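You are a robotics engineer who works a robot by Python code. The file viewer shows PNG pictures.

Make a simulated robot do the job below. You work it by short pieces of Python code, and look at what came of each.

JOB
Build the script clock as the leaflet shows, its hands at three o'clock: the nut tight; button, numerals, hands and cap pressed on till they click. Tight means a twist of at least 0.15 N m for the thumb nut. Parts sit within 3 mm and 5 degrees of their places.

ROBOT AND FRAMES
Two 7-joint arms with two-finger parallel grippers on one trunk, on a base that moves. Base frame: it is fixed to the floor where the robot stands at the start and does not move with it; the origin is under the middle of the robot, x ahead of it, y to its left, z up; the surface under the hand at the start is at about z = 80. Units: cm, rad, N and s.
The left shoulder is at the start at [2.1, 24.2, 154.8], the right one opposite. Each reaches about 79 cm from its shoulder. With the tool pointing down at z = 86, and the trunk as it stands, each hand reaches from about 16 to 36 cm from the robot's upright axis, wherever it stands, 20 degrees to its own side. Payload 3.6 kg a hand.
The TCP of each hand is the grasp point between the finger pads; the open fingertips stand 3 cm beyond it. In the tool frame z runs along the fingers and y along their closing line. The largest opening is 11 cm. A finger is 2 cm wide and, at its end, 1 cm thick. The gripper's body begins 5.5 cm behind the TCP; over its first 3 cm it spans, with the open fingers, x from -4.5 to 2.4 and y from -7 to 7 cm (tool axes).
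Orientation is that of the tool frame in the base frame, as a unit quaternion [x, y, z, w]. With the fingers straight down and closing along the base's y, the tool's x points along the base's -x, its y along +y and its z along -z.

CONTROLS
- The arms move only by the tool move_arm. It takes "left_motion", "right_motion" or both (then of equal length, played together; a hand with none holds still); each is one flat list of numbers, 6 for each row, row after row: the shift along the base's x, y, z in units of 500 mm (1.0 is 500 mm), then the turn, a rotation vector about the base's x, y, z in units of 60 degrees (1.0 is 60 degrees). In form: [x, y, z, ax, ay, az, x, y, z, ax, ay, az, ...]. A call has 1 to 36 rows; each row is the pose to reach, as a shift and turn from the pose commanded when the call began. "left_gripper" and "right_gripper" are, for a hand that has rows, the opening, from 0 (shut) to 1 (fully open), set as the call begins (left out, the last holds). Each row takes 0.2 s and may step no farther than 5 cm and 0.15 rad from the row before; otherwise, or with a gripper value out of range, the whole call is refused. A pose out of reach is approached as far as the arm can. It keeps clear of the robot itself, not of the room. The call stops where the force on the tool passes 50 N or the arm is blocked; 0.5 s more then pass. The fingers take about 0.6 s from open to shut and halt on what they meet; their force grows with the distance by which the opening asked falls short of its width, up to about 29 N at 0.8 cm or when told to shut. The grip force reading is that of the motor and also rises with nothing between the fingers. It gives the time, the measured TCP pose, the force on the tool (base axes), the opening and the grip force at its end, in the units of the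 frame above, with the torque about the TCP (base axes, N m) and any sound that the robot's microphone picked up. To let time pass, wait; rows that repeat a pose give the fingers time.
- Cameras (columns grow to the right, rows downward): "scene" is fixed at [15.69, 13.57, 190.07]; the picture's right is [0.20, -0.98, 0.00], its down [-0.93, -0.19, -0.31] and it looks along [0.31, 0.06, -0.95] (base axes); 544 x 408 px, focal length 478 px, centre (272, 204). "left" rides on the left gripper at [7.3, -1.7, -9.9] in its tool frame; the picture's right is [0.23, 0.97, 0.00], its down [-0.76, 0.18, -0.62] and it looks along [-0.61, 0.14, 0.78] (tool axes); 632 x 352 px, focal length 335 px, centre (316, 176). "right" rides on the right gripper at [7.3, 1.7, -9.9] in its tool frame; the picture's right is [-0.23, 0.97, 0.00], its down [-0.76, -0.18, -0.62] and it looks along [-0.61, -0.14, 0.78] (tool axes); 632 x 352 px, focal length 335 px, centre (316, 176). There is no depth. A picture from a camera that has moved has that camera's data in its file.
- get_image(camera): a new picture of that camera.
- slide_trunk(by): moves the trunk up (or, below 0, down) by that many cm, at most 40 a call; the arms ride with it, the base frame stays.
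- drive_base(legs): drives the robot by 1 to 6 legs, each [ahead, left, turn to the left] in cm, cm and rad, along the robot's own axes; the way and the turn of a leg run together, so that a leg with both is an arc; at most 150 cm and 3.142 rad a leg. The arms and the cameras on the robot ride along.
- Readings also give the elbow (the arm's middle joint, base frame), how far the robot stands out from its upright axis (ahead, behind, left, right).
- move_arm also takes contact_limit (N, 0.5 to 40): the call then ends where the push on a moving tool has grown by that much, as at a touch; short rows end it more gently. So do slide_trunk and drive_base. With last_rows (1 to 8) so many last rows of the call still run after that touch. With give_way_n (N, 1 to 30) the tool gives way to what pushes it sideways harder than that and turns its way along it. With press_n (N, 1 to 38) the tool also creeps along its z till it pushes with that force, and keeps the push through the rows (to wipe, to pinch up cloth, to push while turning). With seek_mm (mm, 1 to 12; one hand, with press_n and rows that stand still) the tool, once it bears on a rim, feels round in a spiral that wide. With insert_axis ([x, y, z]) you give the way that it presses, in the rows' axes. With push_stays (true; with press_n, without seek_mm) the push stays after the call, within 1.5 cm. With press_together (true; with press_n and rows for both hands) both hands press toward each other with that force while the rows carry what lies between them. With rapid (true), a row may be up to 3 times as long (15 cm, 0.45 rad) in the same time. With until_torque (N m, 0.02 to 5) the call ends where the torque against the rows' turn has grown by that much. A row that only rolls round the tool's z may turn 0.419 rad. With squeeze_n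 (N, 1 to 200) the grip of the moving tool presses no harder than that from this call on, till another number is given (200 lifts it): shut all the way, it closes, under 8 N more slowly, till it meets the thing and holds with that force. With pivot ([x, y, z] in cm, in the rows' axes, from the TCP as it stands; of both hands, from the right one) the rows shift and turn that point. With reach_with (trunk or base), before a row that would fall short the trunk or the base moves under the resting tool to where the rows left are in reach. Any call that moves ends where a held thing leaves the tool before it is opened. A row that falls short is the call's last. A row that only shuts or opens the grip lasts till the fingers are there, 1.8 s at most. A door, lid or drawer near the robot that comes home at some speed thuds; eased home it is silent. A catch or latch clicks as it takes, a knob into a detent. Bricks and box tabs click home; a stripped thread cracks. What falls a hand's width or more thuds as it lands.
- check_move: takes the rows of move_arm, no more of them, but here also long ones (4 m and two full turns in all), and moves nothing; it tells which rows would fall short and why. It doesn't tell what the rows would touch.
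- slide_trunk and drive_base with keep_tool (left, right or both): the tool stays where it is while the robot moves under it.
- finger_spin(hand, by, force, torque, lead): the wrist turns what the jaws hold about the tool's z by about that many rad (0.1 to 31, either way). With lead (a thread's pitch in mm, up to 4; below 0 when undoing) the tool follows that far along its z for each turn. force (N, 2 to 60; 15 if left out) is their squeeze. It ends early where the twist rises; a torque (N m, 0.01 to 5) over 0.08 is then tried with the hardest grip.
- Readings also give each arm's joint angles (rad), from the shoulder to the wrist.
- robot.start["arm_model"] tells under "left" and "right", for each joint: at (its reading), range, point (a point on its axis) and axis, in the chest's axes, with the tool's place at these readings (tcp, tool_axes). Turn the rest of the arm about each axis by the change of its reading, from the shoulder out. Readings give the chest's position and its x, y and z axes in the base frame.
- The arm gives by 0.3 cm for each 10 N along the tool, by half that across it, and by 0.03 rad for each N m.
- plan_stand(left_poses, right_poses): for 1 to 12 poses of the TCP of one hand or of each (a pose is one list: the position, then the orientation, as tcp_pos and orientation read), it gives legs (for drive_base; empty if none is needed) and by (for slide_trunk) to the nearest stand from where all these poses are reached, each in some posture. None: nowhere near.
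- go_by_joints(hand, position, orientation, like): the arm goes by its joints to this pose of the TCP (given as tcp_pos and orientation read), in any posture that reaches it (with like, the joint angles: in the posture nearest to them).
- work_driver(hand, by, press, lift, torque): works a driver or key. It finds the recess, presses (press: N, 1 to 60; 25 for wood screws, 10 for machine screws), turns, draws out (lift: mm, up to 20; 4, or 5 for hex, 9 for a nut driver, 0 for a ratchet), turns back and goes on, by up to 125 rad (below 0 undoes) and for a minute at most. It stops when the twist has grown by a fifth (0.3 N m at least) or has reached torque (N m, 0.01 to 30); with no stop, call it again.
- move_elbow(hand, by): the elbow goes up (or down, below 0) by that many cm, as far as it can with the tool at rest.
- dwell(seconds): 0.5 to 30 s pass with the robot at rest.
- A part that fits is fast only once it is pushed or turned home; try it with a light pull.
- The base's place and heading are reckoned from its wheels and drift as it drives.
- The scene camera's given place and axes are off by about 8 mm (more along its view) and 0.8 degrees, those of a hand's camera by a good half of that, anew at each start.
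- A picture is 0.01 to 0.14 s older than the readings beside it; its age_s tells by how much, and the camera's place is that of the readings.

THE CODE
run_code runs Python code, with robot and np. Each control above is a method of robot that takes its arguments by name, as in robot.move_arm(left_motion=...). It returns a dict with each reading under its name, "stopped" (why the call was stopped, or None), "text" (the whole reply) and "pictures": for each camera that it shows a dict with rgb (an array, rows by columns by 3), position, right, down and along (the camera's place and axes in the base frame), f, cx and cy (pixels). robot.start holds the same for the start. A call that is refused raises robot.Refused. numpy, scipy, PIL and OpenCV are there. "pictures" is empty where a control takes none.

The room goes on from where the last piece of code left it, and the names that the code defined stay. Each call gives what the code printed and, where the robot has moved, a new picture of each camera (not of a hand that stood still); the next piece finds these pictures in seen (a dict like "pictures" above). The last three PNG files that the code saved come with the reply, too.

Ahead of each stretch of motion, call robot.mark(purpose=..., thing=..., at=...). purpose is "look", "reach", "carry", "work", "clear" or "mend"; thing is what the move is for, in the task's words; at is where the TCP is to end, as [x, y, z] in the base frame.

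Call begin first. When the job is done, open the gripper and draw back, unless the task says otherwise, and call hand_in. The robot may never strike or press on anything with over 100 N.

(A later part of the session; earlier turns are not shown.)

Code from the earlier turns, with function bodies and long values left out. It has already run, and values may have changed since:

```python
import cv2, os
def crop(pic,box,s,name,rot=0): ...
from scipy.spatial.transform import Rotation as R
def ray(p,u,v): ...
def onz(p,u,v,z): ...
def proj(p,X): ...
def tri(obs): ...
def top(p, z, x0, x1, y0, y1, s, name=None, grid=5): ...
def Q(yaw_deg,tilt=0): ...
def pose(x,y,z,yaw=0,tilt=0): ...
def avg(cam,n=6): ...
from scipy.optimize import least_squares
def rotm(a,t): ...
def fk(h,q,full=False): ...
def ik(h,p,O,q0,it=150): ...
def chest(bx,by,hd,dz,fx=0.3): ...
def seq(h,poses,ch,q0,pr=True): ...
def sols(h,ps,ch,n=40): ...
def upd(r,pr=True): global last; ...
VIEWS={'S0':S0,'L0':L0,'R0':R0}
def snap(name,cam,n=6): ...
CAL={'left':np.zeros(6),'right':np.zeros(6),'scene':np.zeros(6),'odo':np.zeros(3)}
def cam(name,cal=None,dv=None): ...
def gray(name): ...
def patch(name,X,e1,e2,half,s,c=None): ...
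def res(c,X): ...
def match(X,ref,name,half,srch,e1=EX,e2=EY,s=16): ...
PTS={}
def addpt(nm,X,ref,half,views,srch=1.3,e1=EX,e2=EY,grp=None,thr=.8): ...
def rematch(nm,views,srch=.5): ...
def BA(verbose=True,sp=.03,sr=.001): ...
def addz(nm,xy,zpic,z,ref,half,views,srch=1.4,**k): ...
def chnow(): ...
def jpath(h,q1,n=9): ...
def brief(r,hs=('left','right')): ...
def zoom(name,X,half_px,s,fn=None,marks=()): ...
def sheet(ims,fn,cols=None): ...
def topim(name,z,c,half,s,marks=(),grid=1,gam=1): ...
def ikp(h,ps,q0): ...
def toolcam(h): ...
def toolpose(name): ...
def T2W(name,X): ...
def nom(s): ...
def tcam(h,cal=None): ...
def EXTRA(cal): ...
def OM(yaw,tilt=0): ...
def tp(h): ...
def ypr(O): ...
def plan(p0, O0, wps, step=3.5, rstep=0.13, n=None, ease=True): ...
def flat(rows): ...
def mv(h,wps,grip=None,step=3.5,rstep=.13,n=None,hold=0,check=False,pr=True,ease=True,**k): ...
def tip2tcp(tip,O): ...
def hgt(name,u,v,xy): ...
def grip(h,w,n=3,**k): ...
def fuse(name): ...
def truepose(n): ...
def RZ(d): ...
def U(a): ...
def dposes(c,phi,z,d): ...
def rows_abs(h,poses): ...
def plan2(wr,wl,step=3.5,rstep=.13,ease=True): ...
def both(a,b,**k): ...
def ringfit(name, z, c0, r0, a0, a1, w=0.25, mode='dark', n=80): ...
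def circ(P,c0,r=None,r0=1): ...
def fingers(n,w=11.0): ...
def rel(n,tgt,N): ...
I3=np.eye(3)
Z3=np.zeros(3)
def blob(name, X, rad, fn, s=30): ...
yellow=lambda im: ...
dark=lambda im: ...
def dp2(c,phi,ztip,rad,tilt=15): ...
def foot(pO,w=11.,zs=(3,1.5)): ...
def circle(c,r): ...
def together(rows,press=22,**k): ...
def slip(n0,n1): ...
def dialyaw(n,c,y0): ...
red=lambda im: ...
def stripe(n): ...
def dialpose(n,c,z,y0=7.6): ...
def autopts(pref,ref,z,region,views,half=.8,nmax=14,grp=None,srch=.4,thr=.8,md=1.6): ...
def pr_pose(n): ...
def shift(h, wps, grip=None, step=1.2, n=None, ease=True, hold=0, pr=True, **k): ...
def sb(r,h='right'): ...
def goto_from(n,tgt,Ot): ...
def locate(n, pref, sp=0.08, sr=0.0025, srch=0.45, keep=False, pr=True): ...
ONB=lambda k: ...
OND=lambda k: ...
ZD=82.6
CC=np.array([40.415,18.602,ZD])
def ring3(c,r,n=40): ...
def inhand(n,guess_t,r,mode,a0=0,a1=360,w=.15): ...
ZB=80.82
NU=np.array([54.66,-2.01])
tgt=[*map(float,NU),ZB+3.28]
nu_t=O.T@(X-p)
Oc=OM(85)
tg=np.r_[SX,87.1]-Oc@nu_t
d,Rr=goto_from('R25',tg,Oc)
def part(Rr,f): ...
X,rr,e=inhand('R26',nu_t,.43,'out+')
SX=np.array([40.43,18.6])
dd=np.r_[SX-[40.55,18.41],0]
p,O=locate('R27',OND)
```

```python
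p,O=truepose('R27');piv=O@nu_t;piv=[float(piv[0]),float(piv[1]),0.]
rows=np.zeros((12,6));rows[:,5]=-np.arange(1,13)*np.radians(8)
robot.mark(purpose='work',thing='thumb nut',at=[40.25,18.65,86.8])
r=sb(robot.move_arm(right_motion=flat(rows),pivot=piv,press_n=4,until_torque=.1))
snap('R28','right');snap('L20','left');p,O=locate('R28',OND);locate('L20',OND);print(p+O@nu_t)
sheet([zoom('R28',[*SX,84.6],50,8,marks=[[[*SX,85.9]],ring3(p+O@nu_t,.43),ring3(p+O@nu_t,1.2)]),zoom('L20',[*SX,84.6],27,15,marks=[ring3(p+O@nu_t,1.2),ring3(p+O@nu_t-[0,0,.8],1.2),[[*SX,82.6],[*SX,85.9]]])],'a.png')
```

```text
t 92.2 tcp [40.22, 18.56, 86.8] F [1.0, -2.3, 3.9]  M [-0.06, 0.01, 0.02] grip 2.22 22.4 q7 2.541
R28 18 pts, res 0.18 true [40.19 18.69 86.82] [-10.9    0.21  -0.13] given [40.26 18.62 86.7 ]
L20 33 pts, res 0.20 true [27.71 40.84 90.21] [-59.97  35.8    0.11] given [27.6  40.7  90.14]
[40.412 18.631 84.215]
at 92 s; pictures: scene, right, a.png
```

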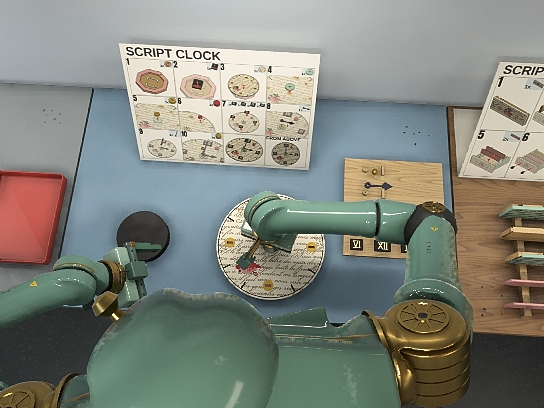

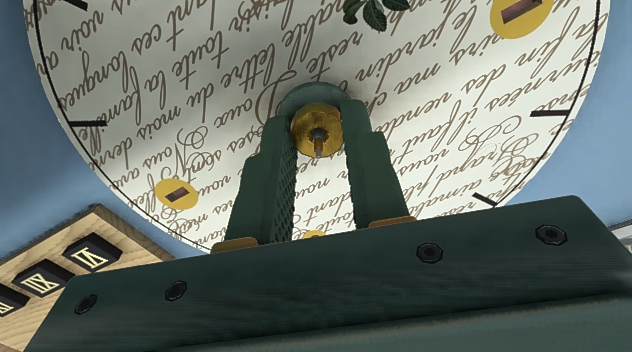

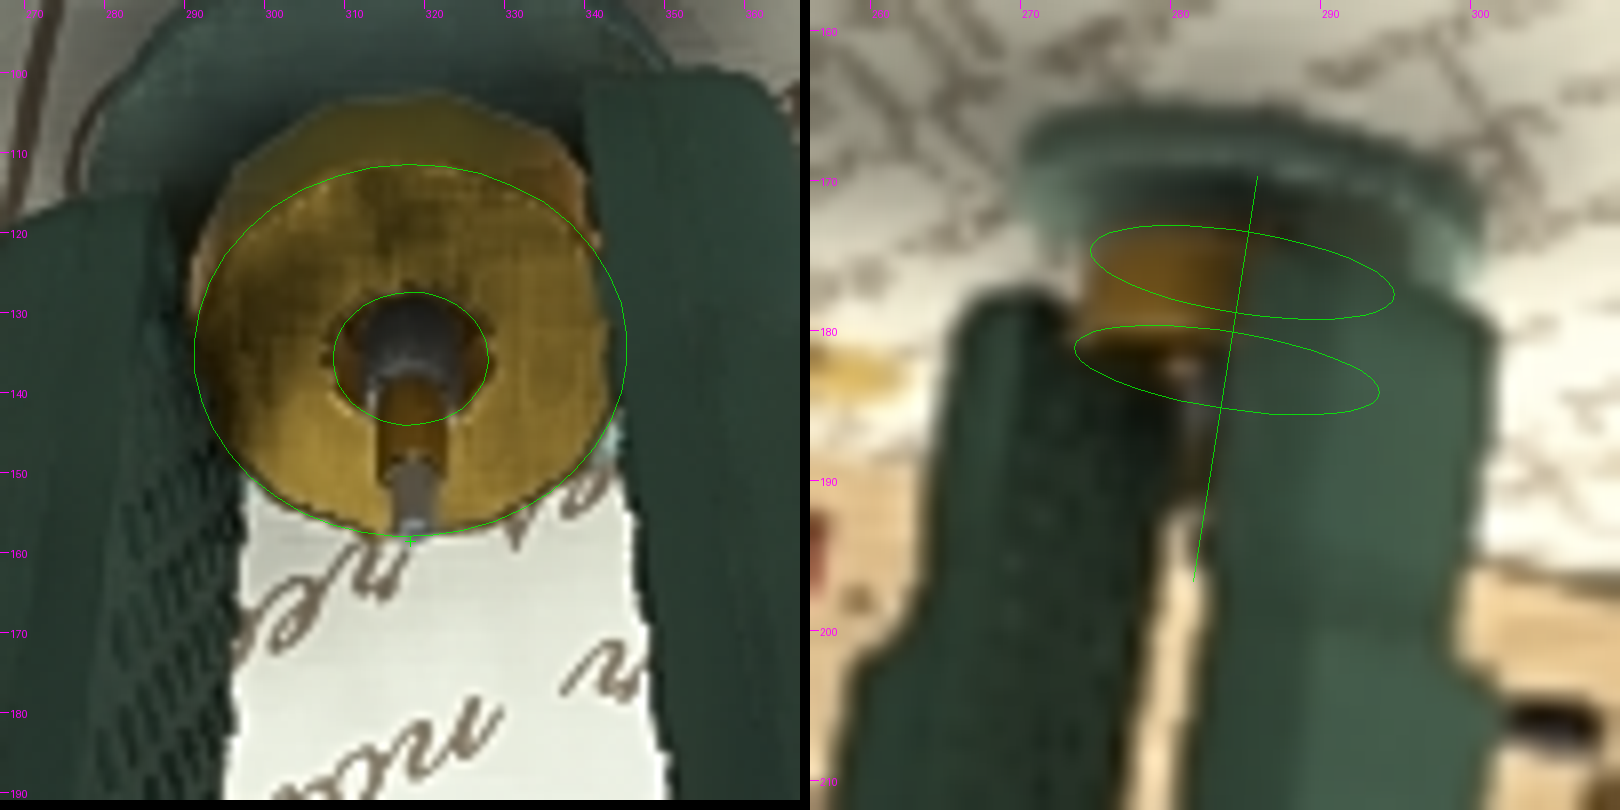

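```python
p,O=truepose('R28');dd=np.r_[np.array([40.42,18.62])-p[:2],0.05]+np.r_[np.array([1.0,-2.3])*.015,0];print(dd)
rows=np.vstack([np.zeros((1,6)),plan(Z3,I3,[(dd,RZ(60))],n=8)])
r=sb(robot.move_arm(right_motion=flat(rows),right_gripper=3.2/11,squeeze_n=200))
snap('R29','right');p,O=locate('R29',OND)
sheet([zoom('R29',[*SX,84.6],50,8,marks=[[[*SX,85.9]],ring3([*SX,84.2],.43),ring3([*SX,84.2],1.2)])],'a.png')
```

```text
[ 0.245 -0.108  0.05 ]
t 95.3 tcp [40.58, 18.68, 86.64] F [-0.5, 0.0, 0.1]  M [-0.03, 0.0, 0.03] grip 3.24 0.1 q7 1.496
R29 19 pts, res 0.14 true [40.46 18.6  86.75] [48.51 -0.16 -0.08] given [40.44 18.61 86.79]
at 95 s; pictures: scene, right, a.png
```

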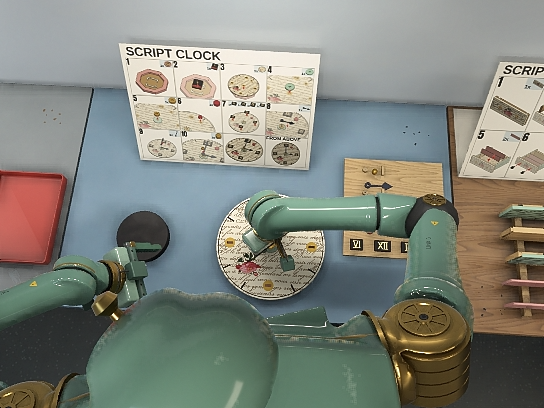

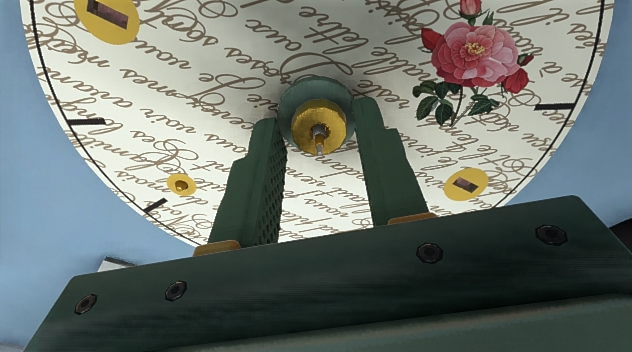

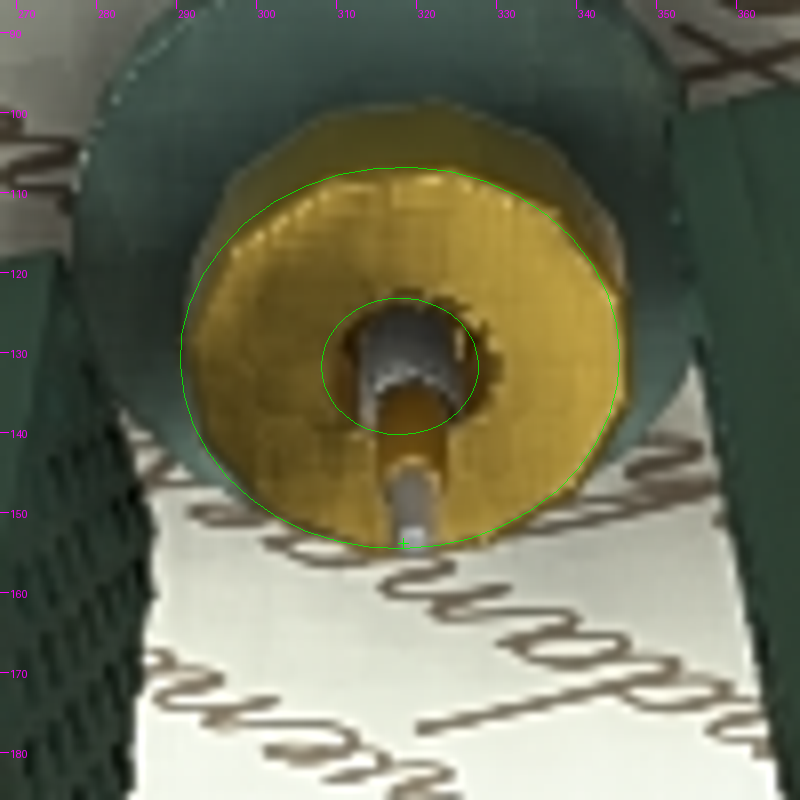

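```python
robot.mark(purpose='work',thing='thumb nut',at=[40.43,18.6,86.45])
r=sb(robot.finger_spin(hand='right',by=24,force=15,torque=.22,lead=1.0))
print({k:v for k,v in r.items() if not k.startswith(('left','right_','text','pictures','chest'))})
snap('R30','right');snap('L21','left');p,O=locate('R30',OND);locate('L21',OND)
sheet([zoom('R30',[*SX,84.6],50,8,marks=[[[*SX,85.9]],ring3([*SX,83.9],.43),ring3([*SX,83.9],1.2)]),zoom('L21',[*SX,84.6],27,15,marks=[ring3([*SX,83.9],1.2),[[*SX,82.6],[*SX,85.9]]])],'a.png')
```

```text
t 159.9 tcp [40.43, 18.61, 86.4] F [0.4, 0.5, -1.1] [-0.08, -0.63, -0.38] M [0.01, 0.01, 0.0] grip 3.78 0.0 q7 2.735
  >> fingers rolled: 20.071
  >> strokes: 7
{'stopped': None, 'time_s': 159.9, 'trunk travel left (down, up)': [-40.3, 36.0], 'robot x, y, heading': [6.56, 15.59, 0.395], 'stands out': [38.0, 29.8, 56.9, 44.1], 'fingers rolled': 20.071, 'strokes': 7}
R30 12 pts, res 0.19 true [40.33 18.58 86.5 ] [-21.97  -0.18   0.38] given [40.41 18.51 86.5 ]
L21 31 pts, res 0.15 true [27.6  40.83 90.16] [-59.73  35.88   0.02] given [27.6  40.72 90.13]
at 160 s; pictures: scene, right, a.png
```

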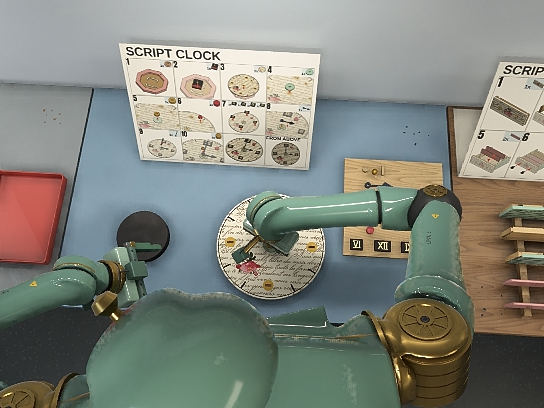

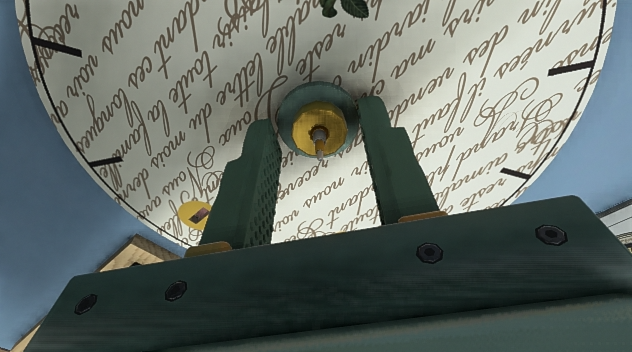

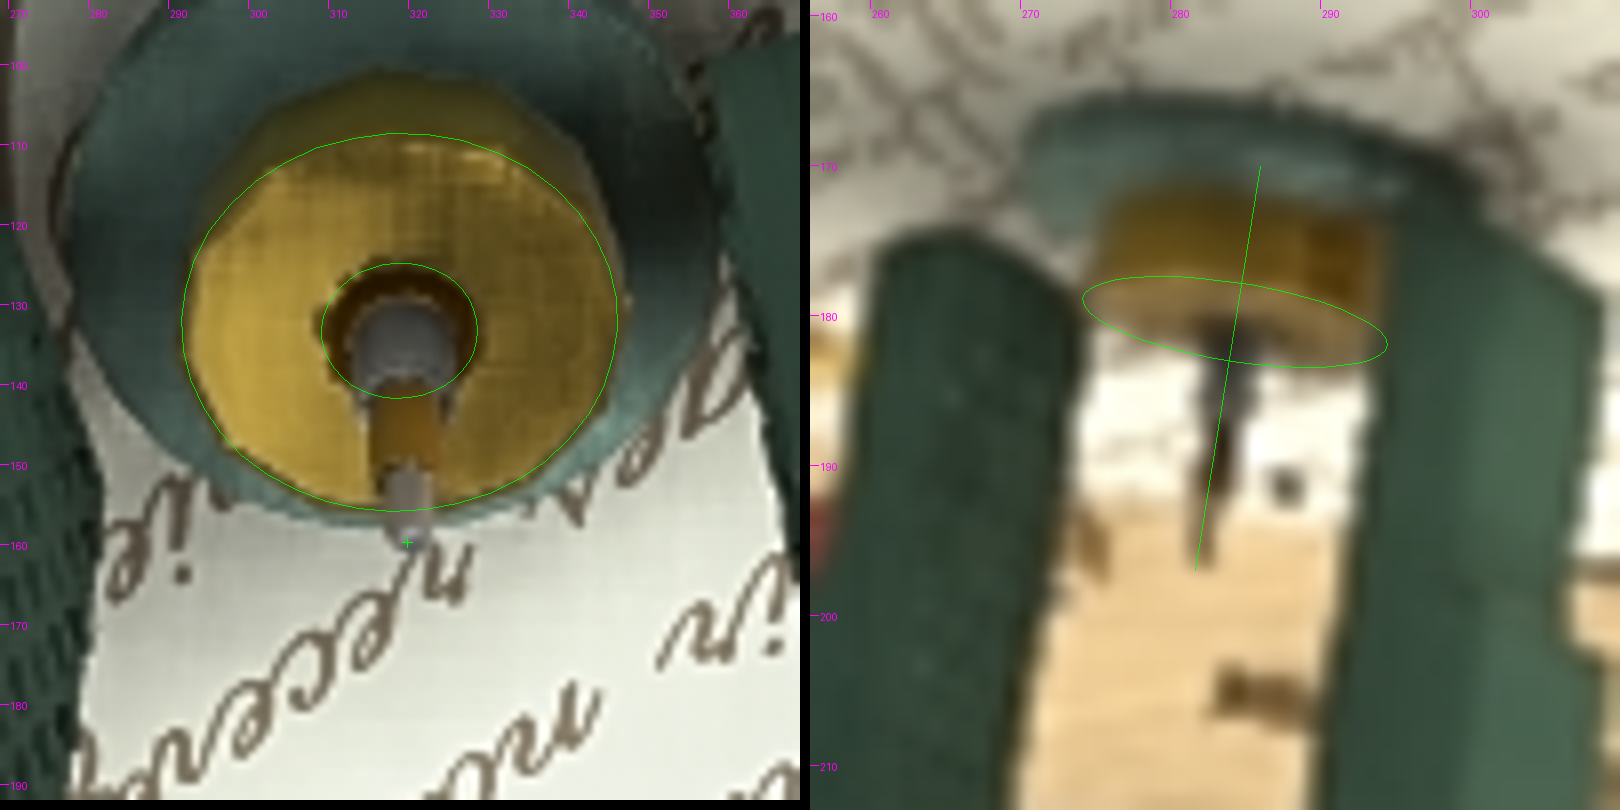

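```python
r=sb(robot.finger_spin(hand='right',by=9,force=15,torque=.22,lead=1.0))
snap('R31','right');snap('L22','left');p,O=locate('R31',OND);locate('L22',OND)
sheet([zoom('R31',[*SX,84.6],50,8,marks=[[[*SX,85.9]],ring3([*SX,83.9],.43),ring3([*SX,83.9],1.2)]),zoom('L22',[*SX,84.6],27,15,marks=[ring3([*SX,83.9],1.2),[[*SX,82.6],[*SX,85.9]]])],'a.png')
```

```text
t 196.2 tcp [40.4, 18.53, 86.29] F [0.4, -1.6, 0.2] [-0.24, 0.04, 0.2] M [0.02, 0.01, 0.0] grip 3.63 0.2 q7 -0.468
  >> fingers rolled: 3.56
  >> strokes: 5
  >> stopped: the twist at the wrist rose to the torque asked for
R31 14 pts, res 0.29 true [40.49 18.63 86.37] [162.54  -0.02  -0.38] given [40.34 18.62 86.34]
L22 31 pts, res 0.42 true [27.78 40.94 90.18] [-60.28  35.84   0.2 ] given [27.6  40.72 90.13]
at 196 s; pictures: scene, right, a.png
```

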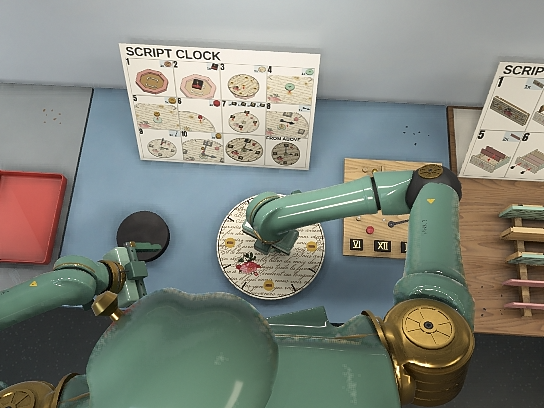

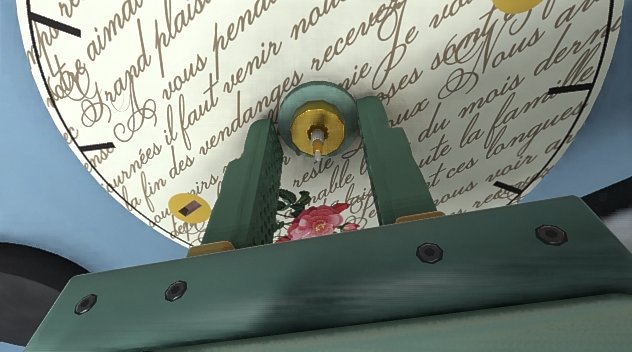

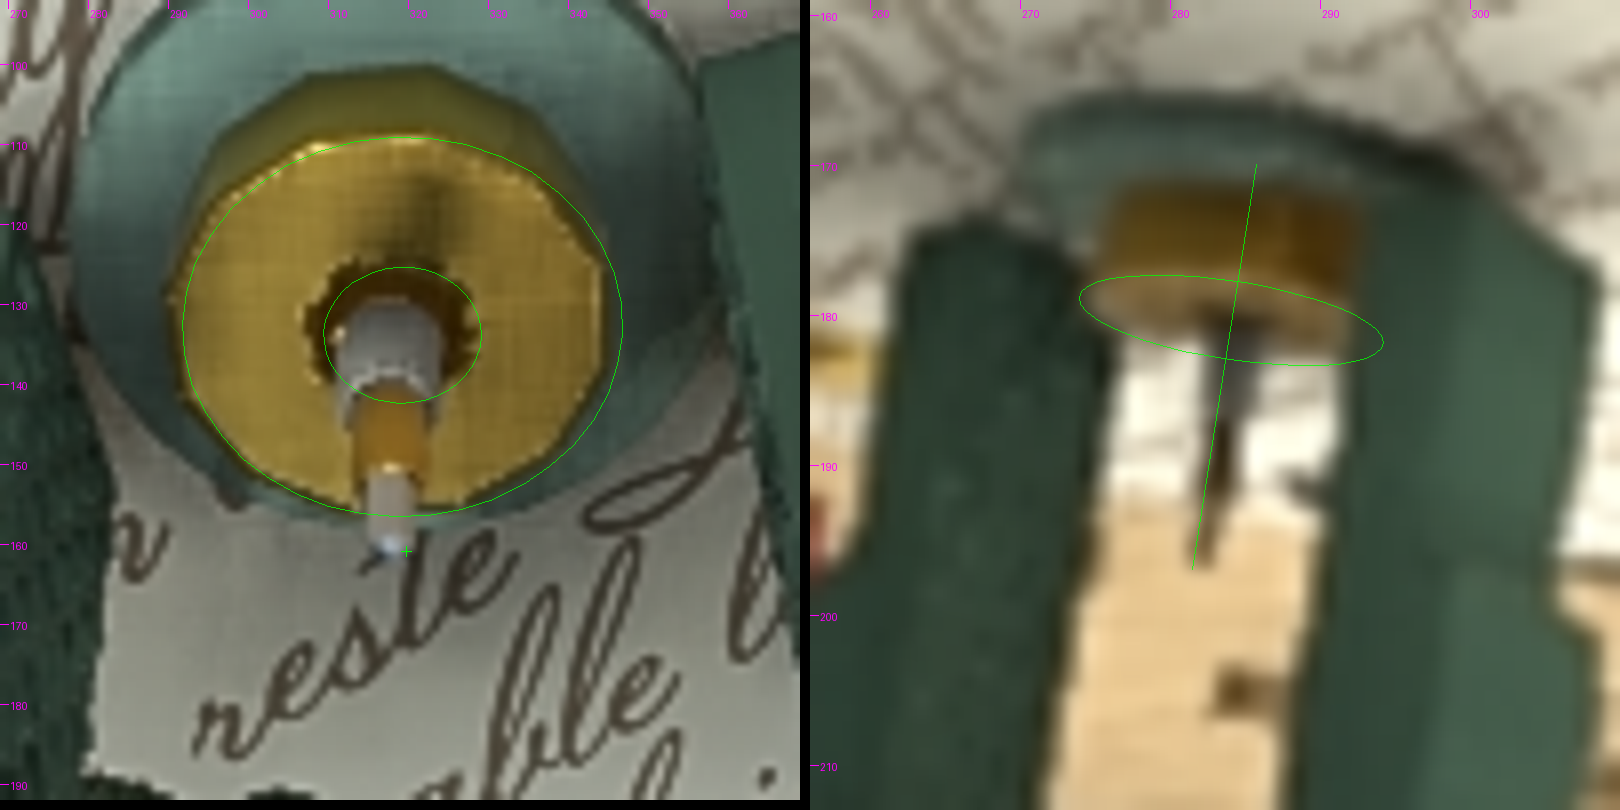

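```python
redb=lambda im:np.clip(im[...,0]-im[...,1]-70,0,30)
for n in('R0','L0','S4','R2'):
    try:print(n,blob(n,[48.8,-3.5,81.4],1.3,redb))
    except Exception as e:print(n,e)
BU=blob('S4',[48.8,-3.5,81.4],1.3,redb)[:2]
p,O=tp('right');tg=np.r_[BU,86.4]
wps=[(p+[0,0,3.4],RZ(-12)@O),(p*.45+tg*.55+[0,0,4.2],OM(70)),(tg,OM(8))]
mv('right',wps,check=True)
robot.mark(purpose='reach',thing='button',at=list(map(float,tg)))
rows=plan(p,O,wps,3.2,.14)
r=sb(robot.move_arm(right_motion=flat(rows),right_gripper=3.3/11))
snap('R32','right');snap('S16','scene');snap('L23','left');p,O=locate('R32',ONB,keep=True)
sheet([zoom('R32',[*BU,81.3],35,11),topim('R32',81.7,(50,-5),8,48)],'a.png')
```

```text
R0 [48.701 -3.497 81.4  ]
L0 [48.708 -3.664 81.4  ]
S4 [48.674 -3.645 81.4  ]
R2 [48.88  -3.733 81.4  ]
25 rows every row is in reach
t 201.4 tcp [48.73, -3.74, 86.34] F [0.3, -0.4, 1.5]  M [0.0, 0.01, -0.03] grip 3.33 0.0 q7 1.539
R32 2 pts, res 0.33 true [48.65 -3.75 86.41] [ 7.92 -0.29  0.13] given [48.66 -3.8  86.4 ]
at 201 s; pictures: scene, right, a.png
```

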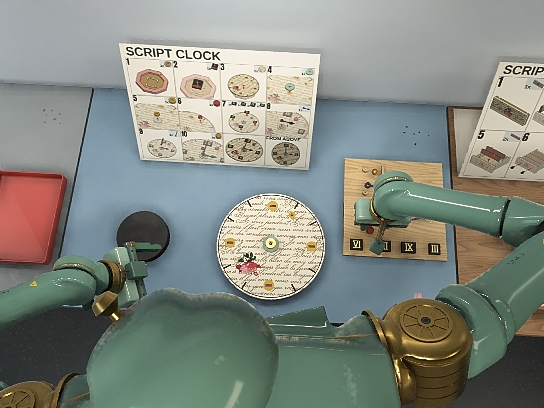

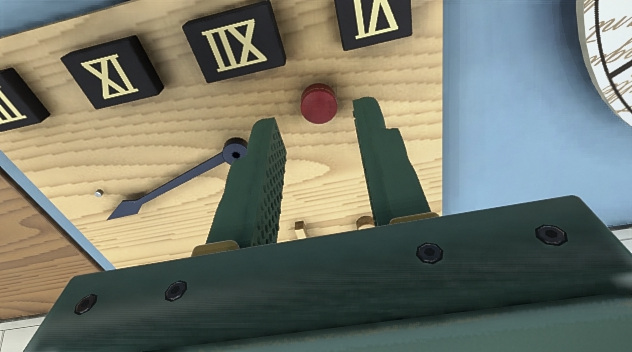

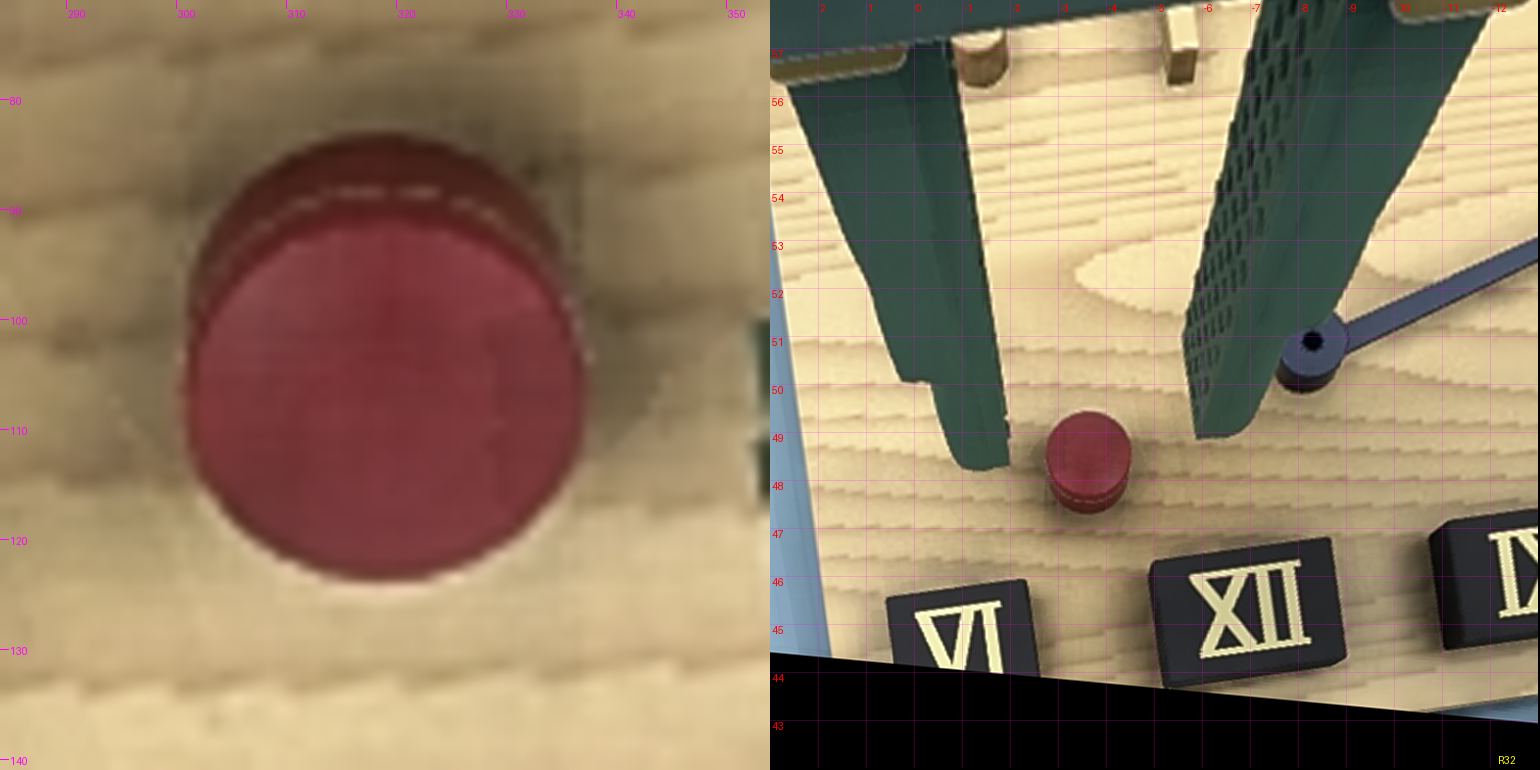

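```python
AVOID=[((54.63,-2),1.4),((57.5,-1.1),1.1),((58.3,-5.2),1.5),((51,-.5),1.1),((48.6,-3.6),1.4),((52,-6.4),.7)]
for k in('XII','IX','VI','III'):rematch(k,['R32'],.4)
print(autopts('g32_','R32',ZB,(46,57,-20,3),['R0','R1','R2','R24','R25','L0'],grp='board',thr=.75,nmax=24,md=1.3))
BA(sp=.07,sr=.002);p,O=pr_pose('R32')
# dial's small move: from the fixed scene camera
A=[];B=[]
for k,q in PTS.items():
    if OND(k) and 'S15' in q['obs']:
        m=match(q['X'],'S15','S16',q['half'],.4)
        if m and m[1]>.9:A.append(q['X'][:2]);B.append(onz(cam('S16'),*m[0],q['X'][2])[:2])
A=np.array(A);B=np.array(B)
s=least_squares(lambda x:((A-CC[:2])@RZ(x[2])[:2,:2].T+CC[:2]+x[:2]-B).ravel(),[0,0,0]);print(len(A),s.x,np.abs(s.fun).max())
TD=s.x;CAL['none']=np.zeros(6)
def TX(X): return RZ(TD[2])@(np.array(X)-CC)+CC+np.r_[TD[:2],0]
DP={k:q for k,q in PTS.items() if OND(k)}
for ref in {q['ref'] for q in DP.values()}:
    c=cam(ref);Z=RZ(TD[2]);VIEWS['F'+ref]=dict(rgb=c['rgb'],position=TX(c['position']),right=Z@c['right'],down=Z@c['down'],along=Z@c['along'],f=c['f'],cx=c['cx'],cy=c['cy'],hand='none')
for k,q in DP.items():
    if len(q['obs'])<2:PTS.pop(k);continue
    q['X']=TX(q['X']);q['ref']='F'+q['ref'];q['obs']={q['ref']:q['uv'],'dummy':q['uv']}
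DP={k:PTS.pop(k) for k in list(PTS) if OND(k)}
BA0=BA
def locate_d(n,**k):
    PTS.update(DP)
    try:return locate(n,OND,**k)
    finally:
        for kk in DP:PTS.pop(kk)
CC=TX(CC);locate_d('R31');locate_d('L23')
print(circ(ringfit('R31',ZD,CC,12.02,0,360,.22,n=300),CC,r0=12.02),CC)
c=cam('R32');near=onz(c,318.5,82.8,ZB);print('base near edge',near)
for z in(81.6,81.7,81.8):print(z,onz(c,318.9,123.8,z),np.linalg.norm(onz(c,318.9,123.8,z)[:2]-near[:2]),np.linalg.norm(onz(c,300.8,107,z)-onz(c,337.2,106.5,z)))
```

```text
11
left [ 0.003 -0.003  0.008 -0.191 -0.189 -0.898] +- [0.001 0.001 0.001 0.028 0.027 0.039]
right [ 0.003  0.006  0.005 -0.176  0.061 -0.287] +- [0.001 0.001 0.001 0.025 0.025 0.034]
scene [-0.     0.001  0.014  0.458  0.19   0.218] +- [0.003 0.002 0.001 0.206 0.311 0.082]
odo [-0.063 -0.17  -0.002] +- [0.071 0.095 0.002]
{'board': np.float64(80.85), 'brk': np.float64(81.1), 'case': np.float64(82.01), 'dial': np.float64(82.84), 'dial2': np.float64(82.6), 'jig': np.float64(80.66), 'num': np.float64(81.73), 'table': np.float64(79.85)}
L1 n26 0.06; S0 n30 0.10; L2 n26 0.05; L3 n19 0.05; S1 n27 0.13; L0 n39 0.13; R1 n27 0.15; L5 n4 0.09; R0 n23 0.12; R32 n15 0.12; R3 n9 0.19; R20 n6 0.05; R2 n20 0.08; R21 n3 0.09; R25 n10 0.10; R24 n13 0.16; R4 n2 0.05; R6 n3 0.16; R7 n3 0.13; R5 n2 0.10; S4 n4 0.20; R8 n1 0.04; R9 n3 0.15; S15 n13 0.10; R19 n43 0.04; L15 n41 0.05; L16 n20 0.09; R22 n28 0.04; L17 n19 0.08
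R32 true [48.71 -3.72 86.35] [ 7.81 -0.24  0.23] given [48.66 -3.8  86.4 ]
13 [ 0.056 -0.063  0.989] 0.05775574653549853
R31 15 pts, res 0.22 true [40.53 18.55 86.38] [163.41  -0.08  -0.52] given [40.34 18.62 86.34]
L23 35 pts, res 0.11 true [27.62 40.77 90.19] [-59.65  35.84   0.01] given [27.6  40.72 90.13]
(array([40.469, 18.531, 12.024]), np.float64(0.008039741251179677), 152) [40.471 18.539 82.6  ]
base near edge [47.677 -3.53  80.82 ]
81.6 [49.503 -3.684 81.6  ] 1.83247763207681 1.7722992234575632
81.7 [49.447 -3.681 81.7  ] 1.7765504762465207 1.760427783506665
81.8 [49.391 -3.678 81.8  ] 1.7206248180566321 1.7485563435557692
at 201 s; pictures: none, as the robot has not moved
```

```python
ZB=80.84;YD=8.24;BU=np.array([48.555,-3.605]);tgt=[*map(float,BU),ZB+3.28]
robot.mark(purpose='reach',thing='button',at=tgt)
r=shift('right',[goto_from('R32',tgt,OM(8))],step=.8)
r=shift('right',[(Z3,I3)],grip=0,n=1)
snap('R33','right');p,O=locate('R33',ONB,keep=True)
X=np.r_[BU,81.73]
sheet([zoom('R33',X,35,11,marks=[ring3(X,.88),ring3(X-[0,0,.89],.88)])],'a.png');print(O.T@(X-p))
```

```text
t 202.6 tcp [48.49, -3.58, 84.16] F [0.0, 0.2, 1.1]  M [-0.01, 0.02, -0.01] grip 3.33 0.1 q7 1.527
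t 203.1 tcp [48.5, -3.65, 84.0] F [-0.3, 0.4, 0.2] [-0.05, -0.23, 0.08] M [-0.02, 0.01, 0.0] grip 1.66 29.5 q7 1.539
R33 10 pts, res 0.20 true [48.57 -3.62 84.1 ] [ 8.05 -0.27 -0.35] given [48.54 -3.68 84.07]
[0.002 0.036 2.369]
at 203 s; pictures: scene, right, a.png
```

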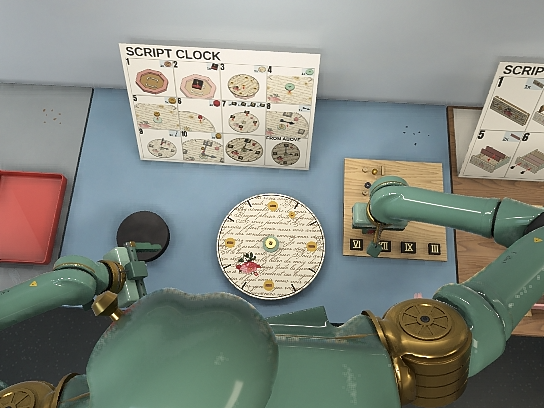

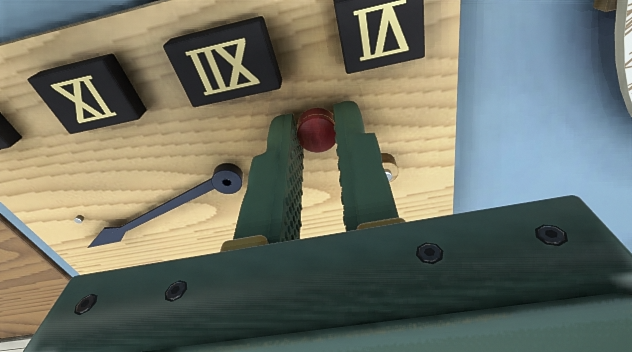

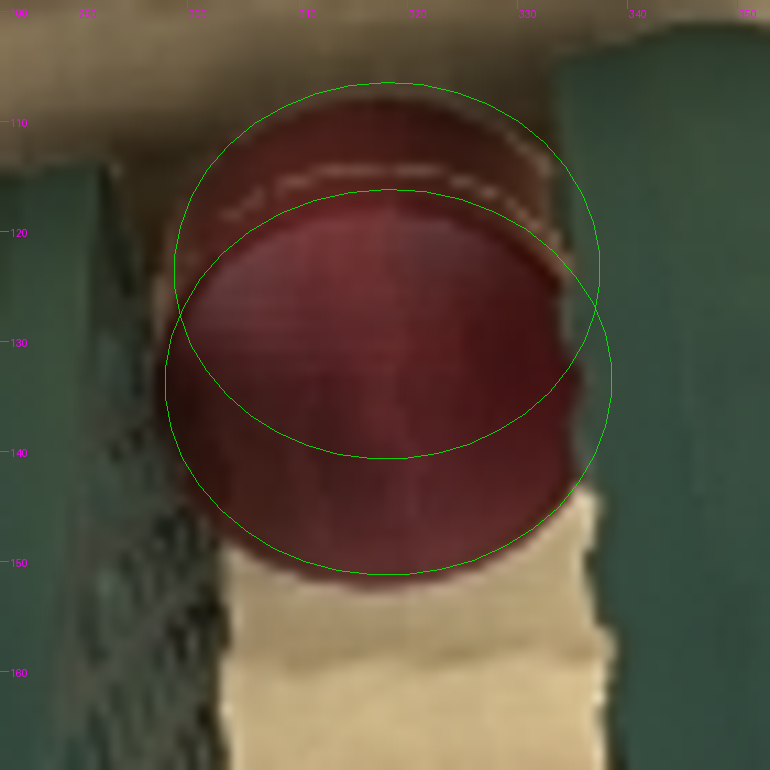

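```python
bu_t=np.array([-.06,-.005,2.37]);PIN=np.array([48.25,15.08])
Oc=OM(8);tg=np.r_[PIN,86.4]-Oc@bu_t
d,Rr=goto_from('R33',tg,Oc)
robot.mark(purpose='carry',thing='button',at=list(map(float,tg)))
r=shift('right',[([0,0,2.2],I3),(d*[.5,.5,0]+[0,0,5.2],part(Rr,.5)),(d,Rr)],step=3.2)
snap('R34','right');snap('L24','left');p,O=locate_d('R34');locate_d('L24');B=p+O@bu_t;print(B)
sheet([zoom('R34',[*PIN,84.4],42,9,marks=[ring3([*PIN,82.6],.275),ring3([*PIN,83.05],.17),ring3(B,.88),ring3(B-[0,0,.89],.88)]),zoom('L24',[*PIN,84.4],25,15,marks=[ring3(B,.88),ring3(B-[0,0,.89],.88),[[*PIN,82.6],[*PIN,83.05]]])],'a.png')
```

```text
t 205.2 tcp [48.29, 15.15, 89.14] F [0.3, 0.0, 0.4]  M [0.02, 0.02, 0.0] grip 1.66 29.3 q7 1.974
R34 10 pts, res 0.10 true [48.08 15.14 89.17] [ 8.02 -0.05  0.13] given [48.14 15.08 89.18]
L24 36 pts, res 0.12 true [27.62 40.8  90.17] [-59.65  35.84   0.02] given [27.61 40.72 90.13]
[48.133 15.147 86.799]
at 205 s; pictures: scene, right, a.png
```

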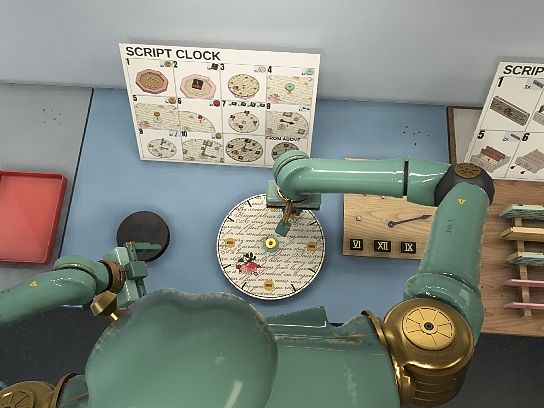

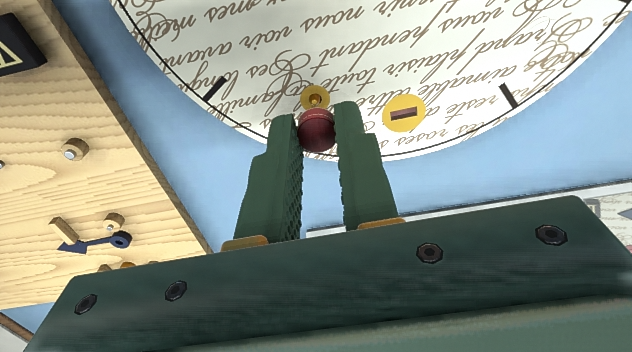

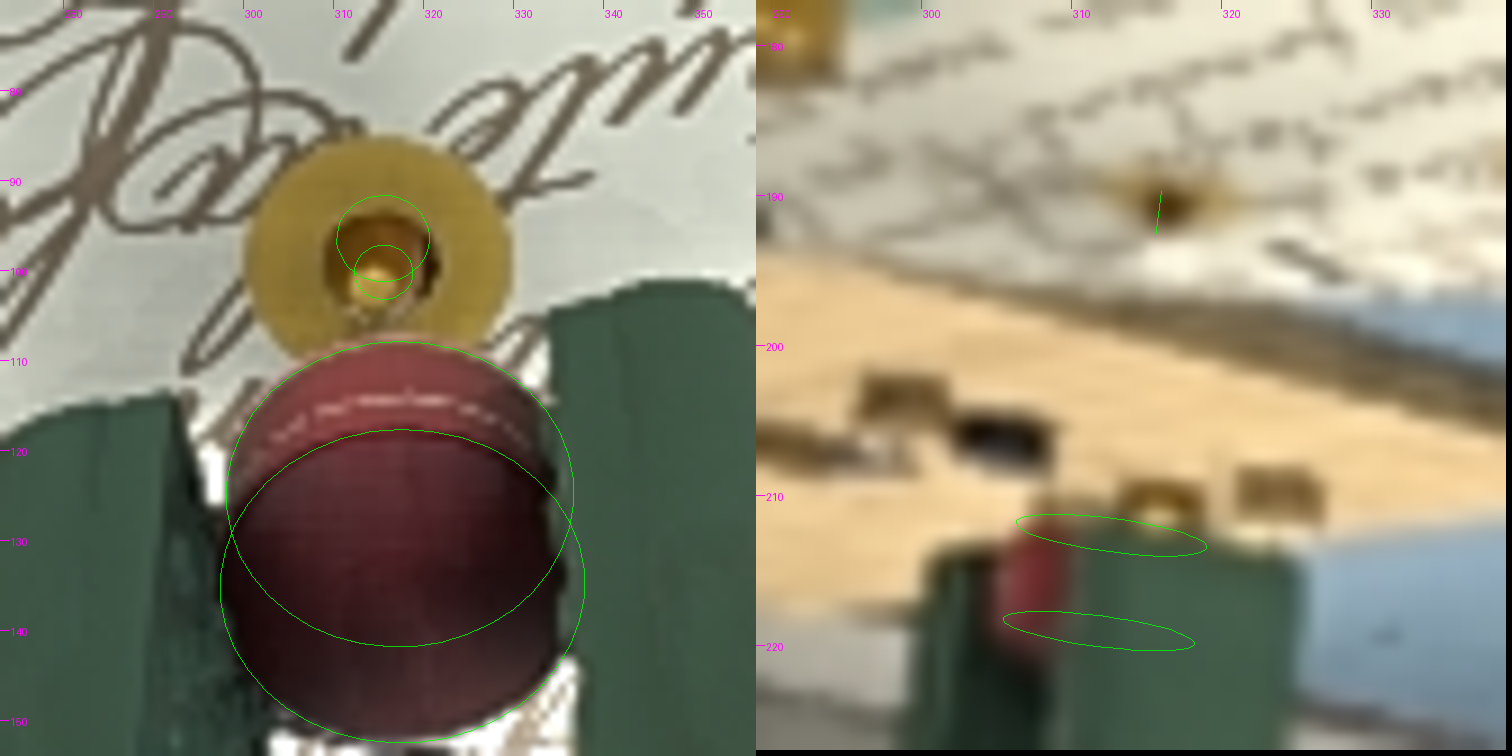

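```python
PIN=np.array([48.37,15.04]);dd=np.r_[PIN-B[:2],0]
robot.mark(purpose='carry',thing='button',at=[48.31,15.03,85.9])
r=shift('right',[(dd+[0,0,-1.0],I3),(dd+[0,0,-3.5],I3)],step=.45,ease=False,contact_limit=3)
snap('R35','right');snap('L25','left');p,O=locate_d('R35');locate_d('L25');B=p+O@bu_t;print(B,'bottom',B[2]-.89)
sheet([zoom('R35',[*PIN,83.4],42,9,marks=[ring3([*PIN,82.6],.88),ring3(B,.88),ring3(B-[0,0,.89],.88)]),zoom('L25',[*PIN,83.4],25,15,marks=[ring3(B,.88),ring3(B-[0,0,.89],.88),[[*PIN,82.6],[*PIN,83.05]]])],'a.png')
```

```text
t 207.4 tcp [48.33, 14.87, 85.73] F [0.0, -0.4, -2.0]  M [0.0, 0.02, -0.01] grip 1.66 29.4 q7 1.918
  >> heard: snap
  >> stopped in row 8 (right hand): the force on the tool changed by as much as was asked; the commanded pose now lies on the row's line, as far along as the tool got
R35 12 pts, res 0.15 true [48.37 15.01 85.82] [8.06 0.48 0.  ] given [48.31 15.02 85.83]
L25 33 pts, res 0.12 true [27.62 40.75 90.19] [-59.45  35.82  -0.03] given [27.6  40.71 90.14]
[48.454 15.021 83.446] bottom 82.55605241729147
at 207 s; pictures: scene, right, a.png
```

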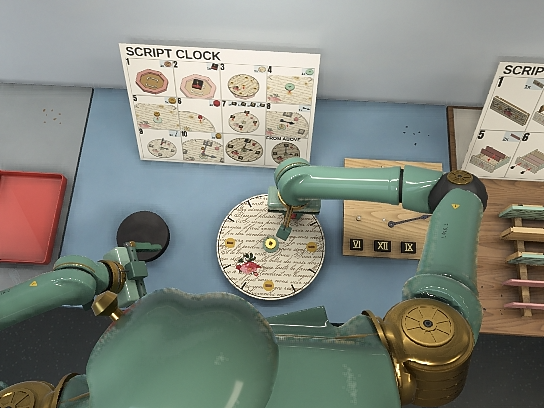

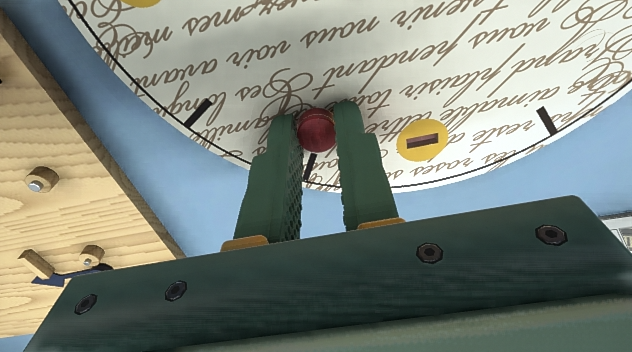

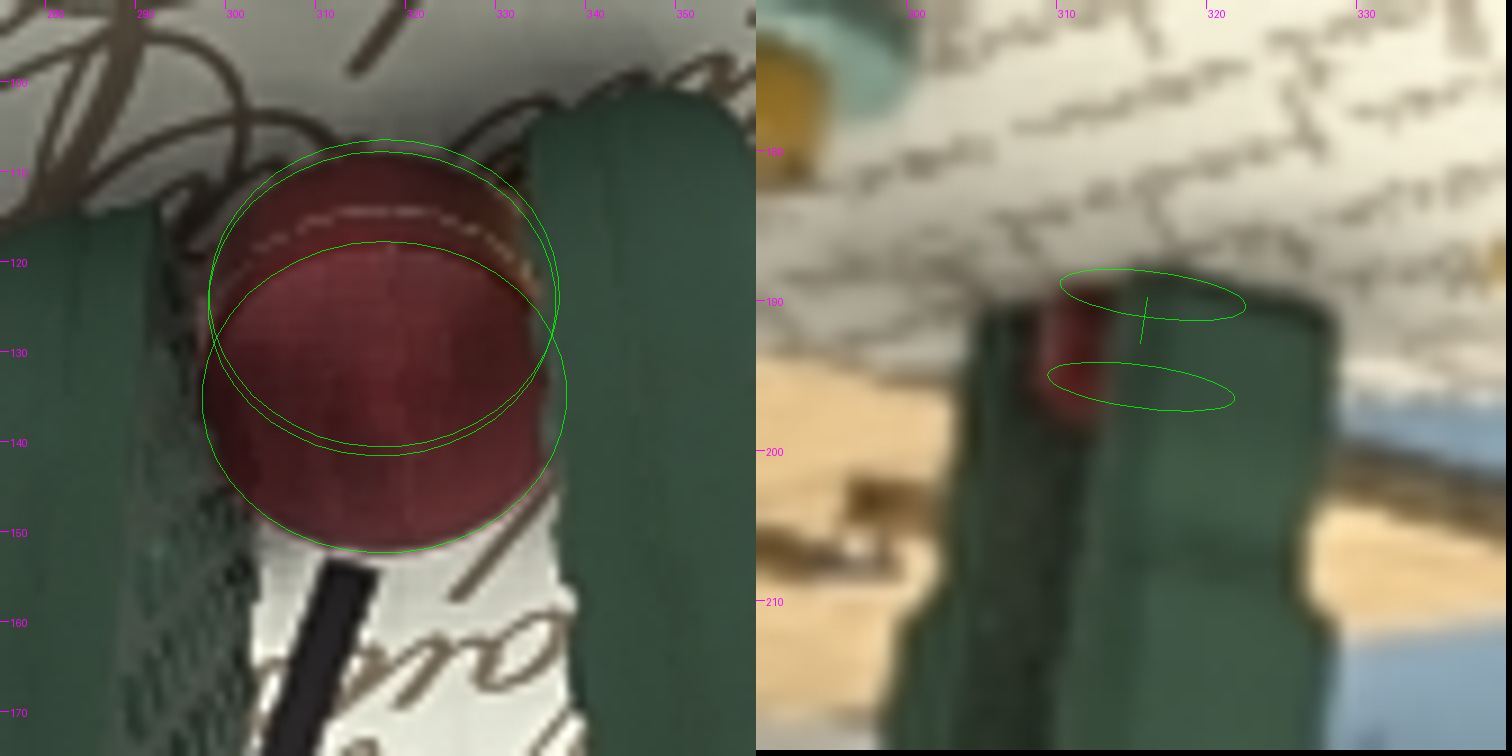

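```python
g=robot.get_image(camera='right');print([k for k in g.keys()])
def force(h='right',n=10):
    F=[robot.get_image(camera=h).get(h+'_contact_force') for i in range(n)]
    return None if F[0] is None else (np.mean(F,0).round(2),np.std(F,0).round(2))
print(force())
```

```text
['stopped', 'text', 'taken', 'pictures']
None
at 207 s; pictures: none, as the robot has not moved
```

```python
robot.mark(purpose='work',thing='button',at=[48.35,15.0,85.85])
r=shift('right',[([0,0,.05],I3)],n=1,hold=3)
```

```text
t 208.3 tcp [48.36, 15.02, 85.82] F [-0.7, -0.5, -3.0] [-0.24, 0.12, -3.48] M [-0.01, 0.01, 0.0] grip 1.66 28.9 q7 1.916
at 208 s; pictures: scene
```

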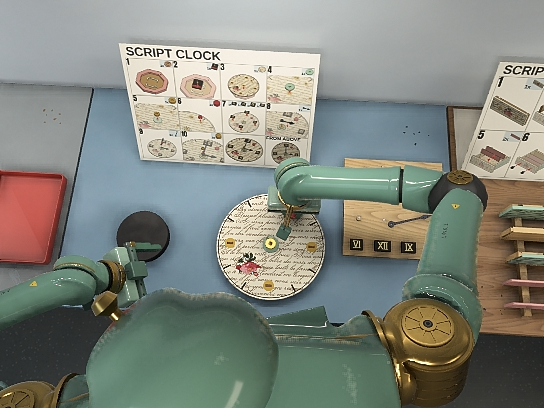

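```python
def prof(name,X,dirv,half,wid,n=15,s=60):
    t=np.arange(-half,half,1/s);e=np.array([-dirv[1],dirv[0],0]);w=np.linspace(-wid,wid,n)
    G=np.array(X)+t[None,:,None]*dirv+w[:,None,None]*e;uv=proj(cam(name),G).astype(np.float32)
    return t,cv2.remap(gray(name),uv[...,0]-.5,uv[...,1]-.5,cv2.INTER_CUBIC).mean(0)
def edge(name,X,dirv,half,wid,sign):
    t,v=prof(name,X,dirv,half,wid);g=np.gradient(cv2.GaussianBlur(v[None],(0,0),1.5)[0])*sign;i=g[3:-3].argmax()+3
    k=slice(max(i-5,0),i+6);w=np.clip(g[k]-g[i]*.3,0,None);return (t[k]*w).sum()/w.sum(),g[i]
NUM={'VI':dict(a=180,w=2.9),'XII':dict(a=0,w=3.8),'IX':dict(a=90,w=3.4),'III':dict(a=-90,w=2.7)}
ZN=81.74;ims=[]
for k,n in(('VI','R33'),('XII','R33'),('IX','R33'),('III','R0')):
    X=PTS[k]['X'].copy();X[2]=ZN;w=NUM[k]['w'];f,l=U(7.5),U(97.5)
    ims.append(topim(n,ZN,X,2.6,70,marks=[X+np.array([f*a*1.3+l*b*w/2 for a,b in((1,1),(1,-1),(-1,-1),(-1,1),(1,1))])],gam=.7));print(k,X)
sheet(ims,'a.png',4)
for n in('R34','R35','R22','R23'):
    if n in('R22','R23'):continue
    X=CC+9.35*U(YD);f,l=U(YD),U(YD+90)
    e=[edge(n,X+f*.27,f,.2,.45,1)[0]+.27,edge(n,X-f*.27,f,.2,.45,-1)[0]-.27,edge(n,X+l*.72,l,.2,.12,1)[0]+.72,edge(n,X-l*.72,l,.2,.12,-1)[0]-.72];print(n,np.round(e,3))
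sheet([topim('R35',ZD,CC+9.35*U(YD),1.5,200),topim('R23',ZD,CC+9.35*U(YD-90),1.5,200)],'b.png')
```

```text
VI [44.568 -0.896 81.74 ]
XII [45.346 -7.028 81.74 ]
IX [ 46.091 -12.854  81.74 ]
III [ 46.867 -18.799  81.74 ]
R34 [ 0.283 -0.283  0.72  -0.733]
R35 [ 0.289 -0.278  0.719 -0.731]
at 208 s; pictures: a.png, b.png
```

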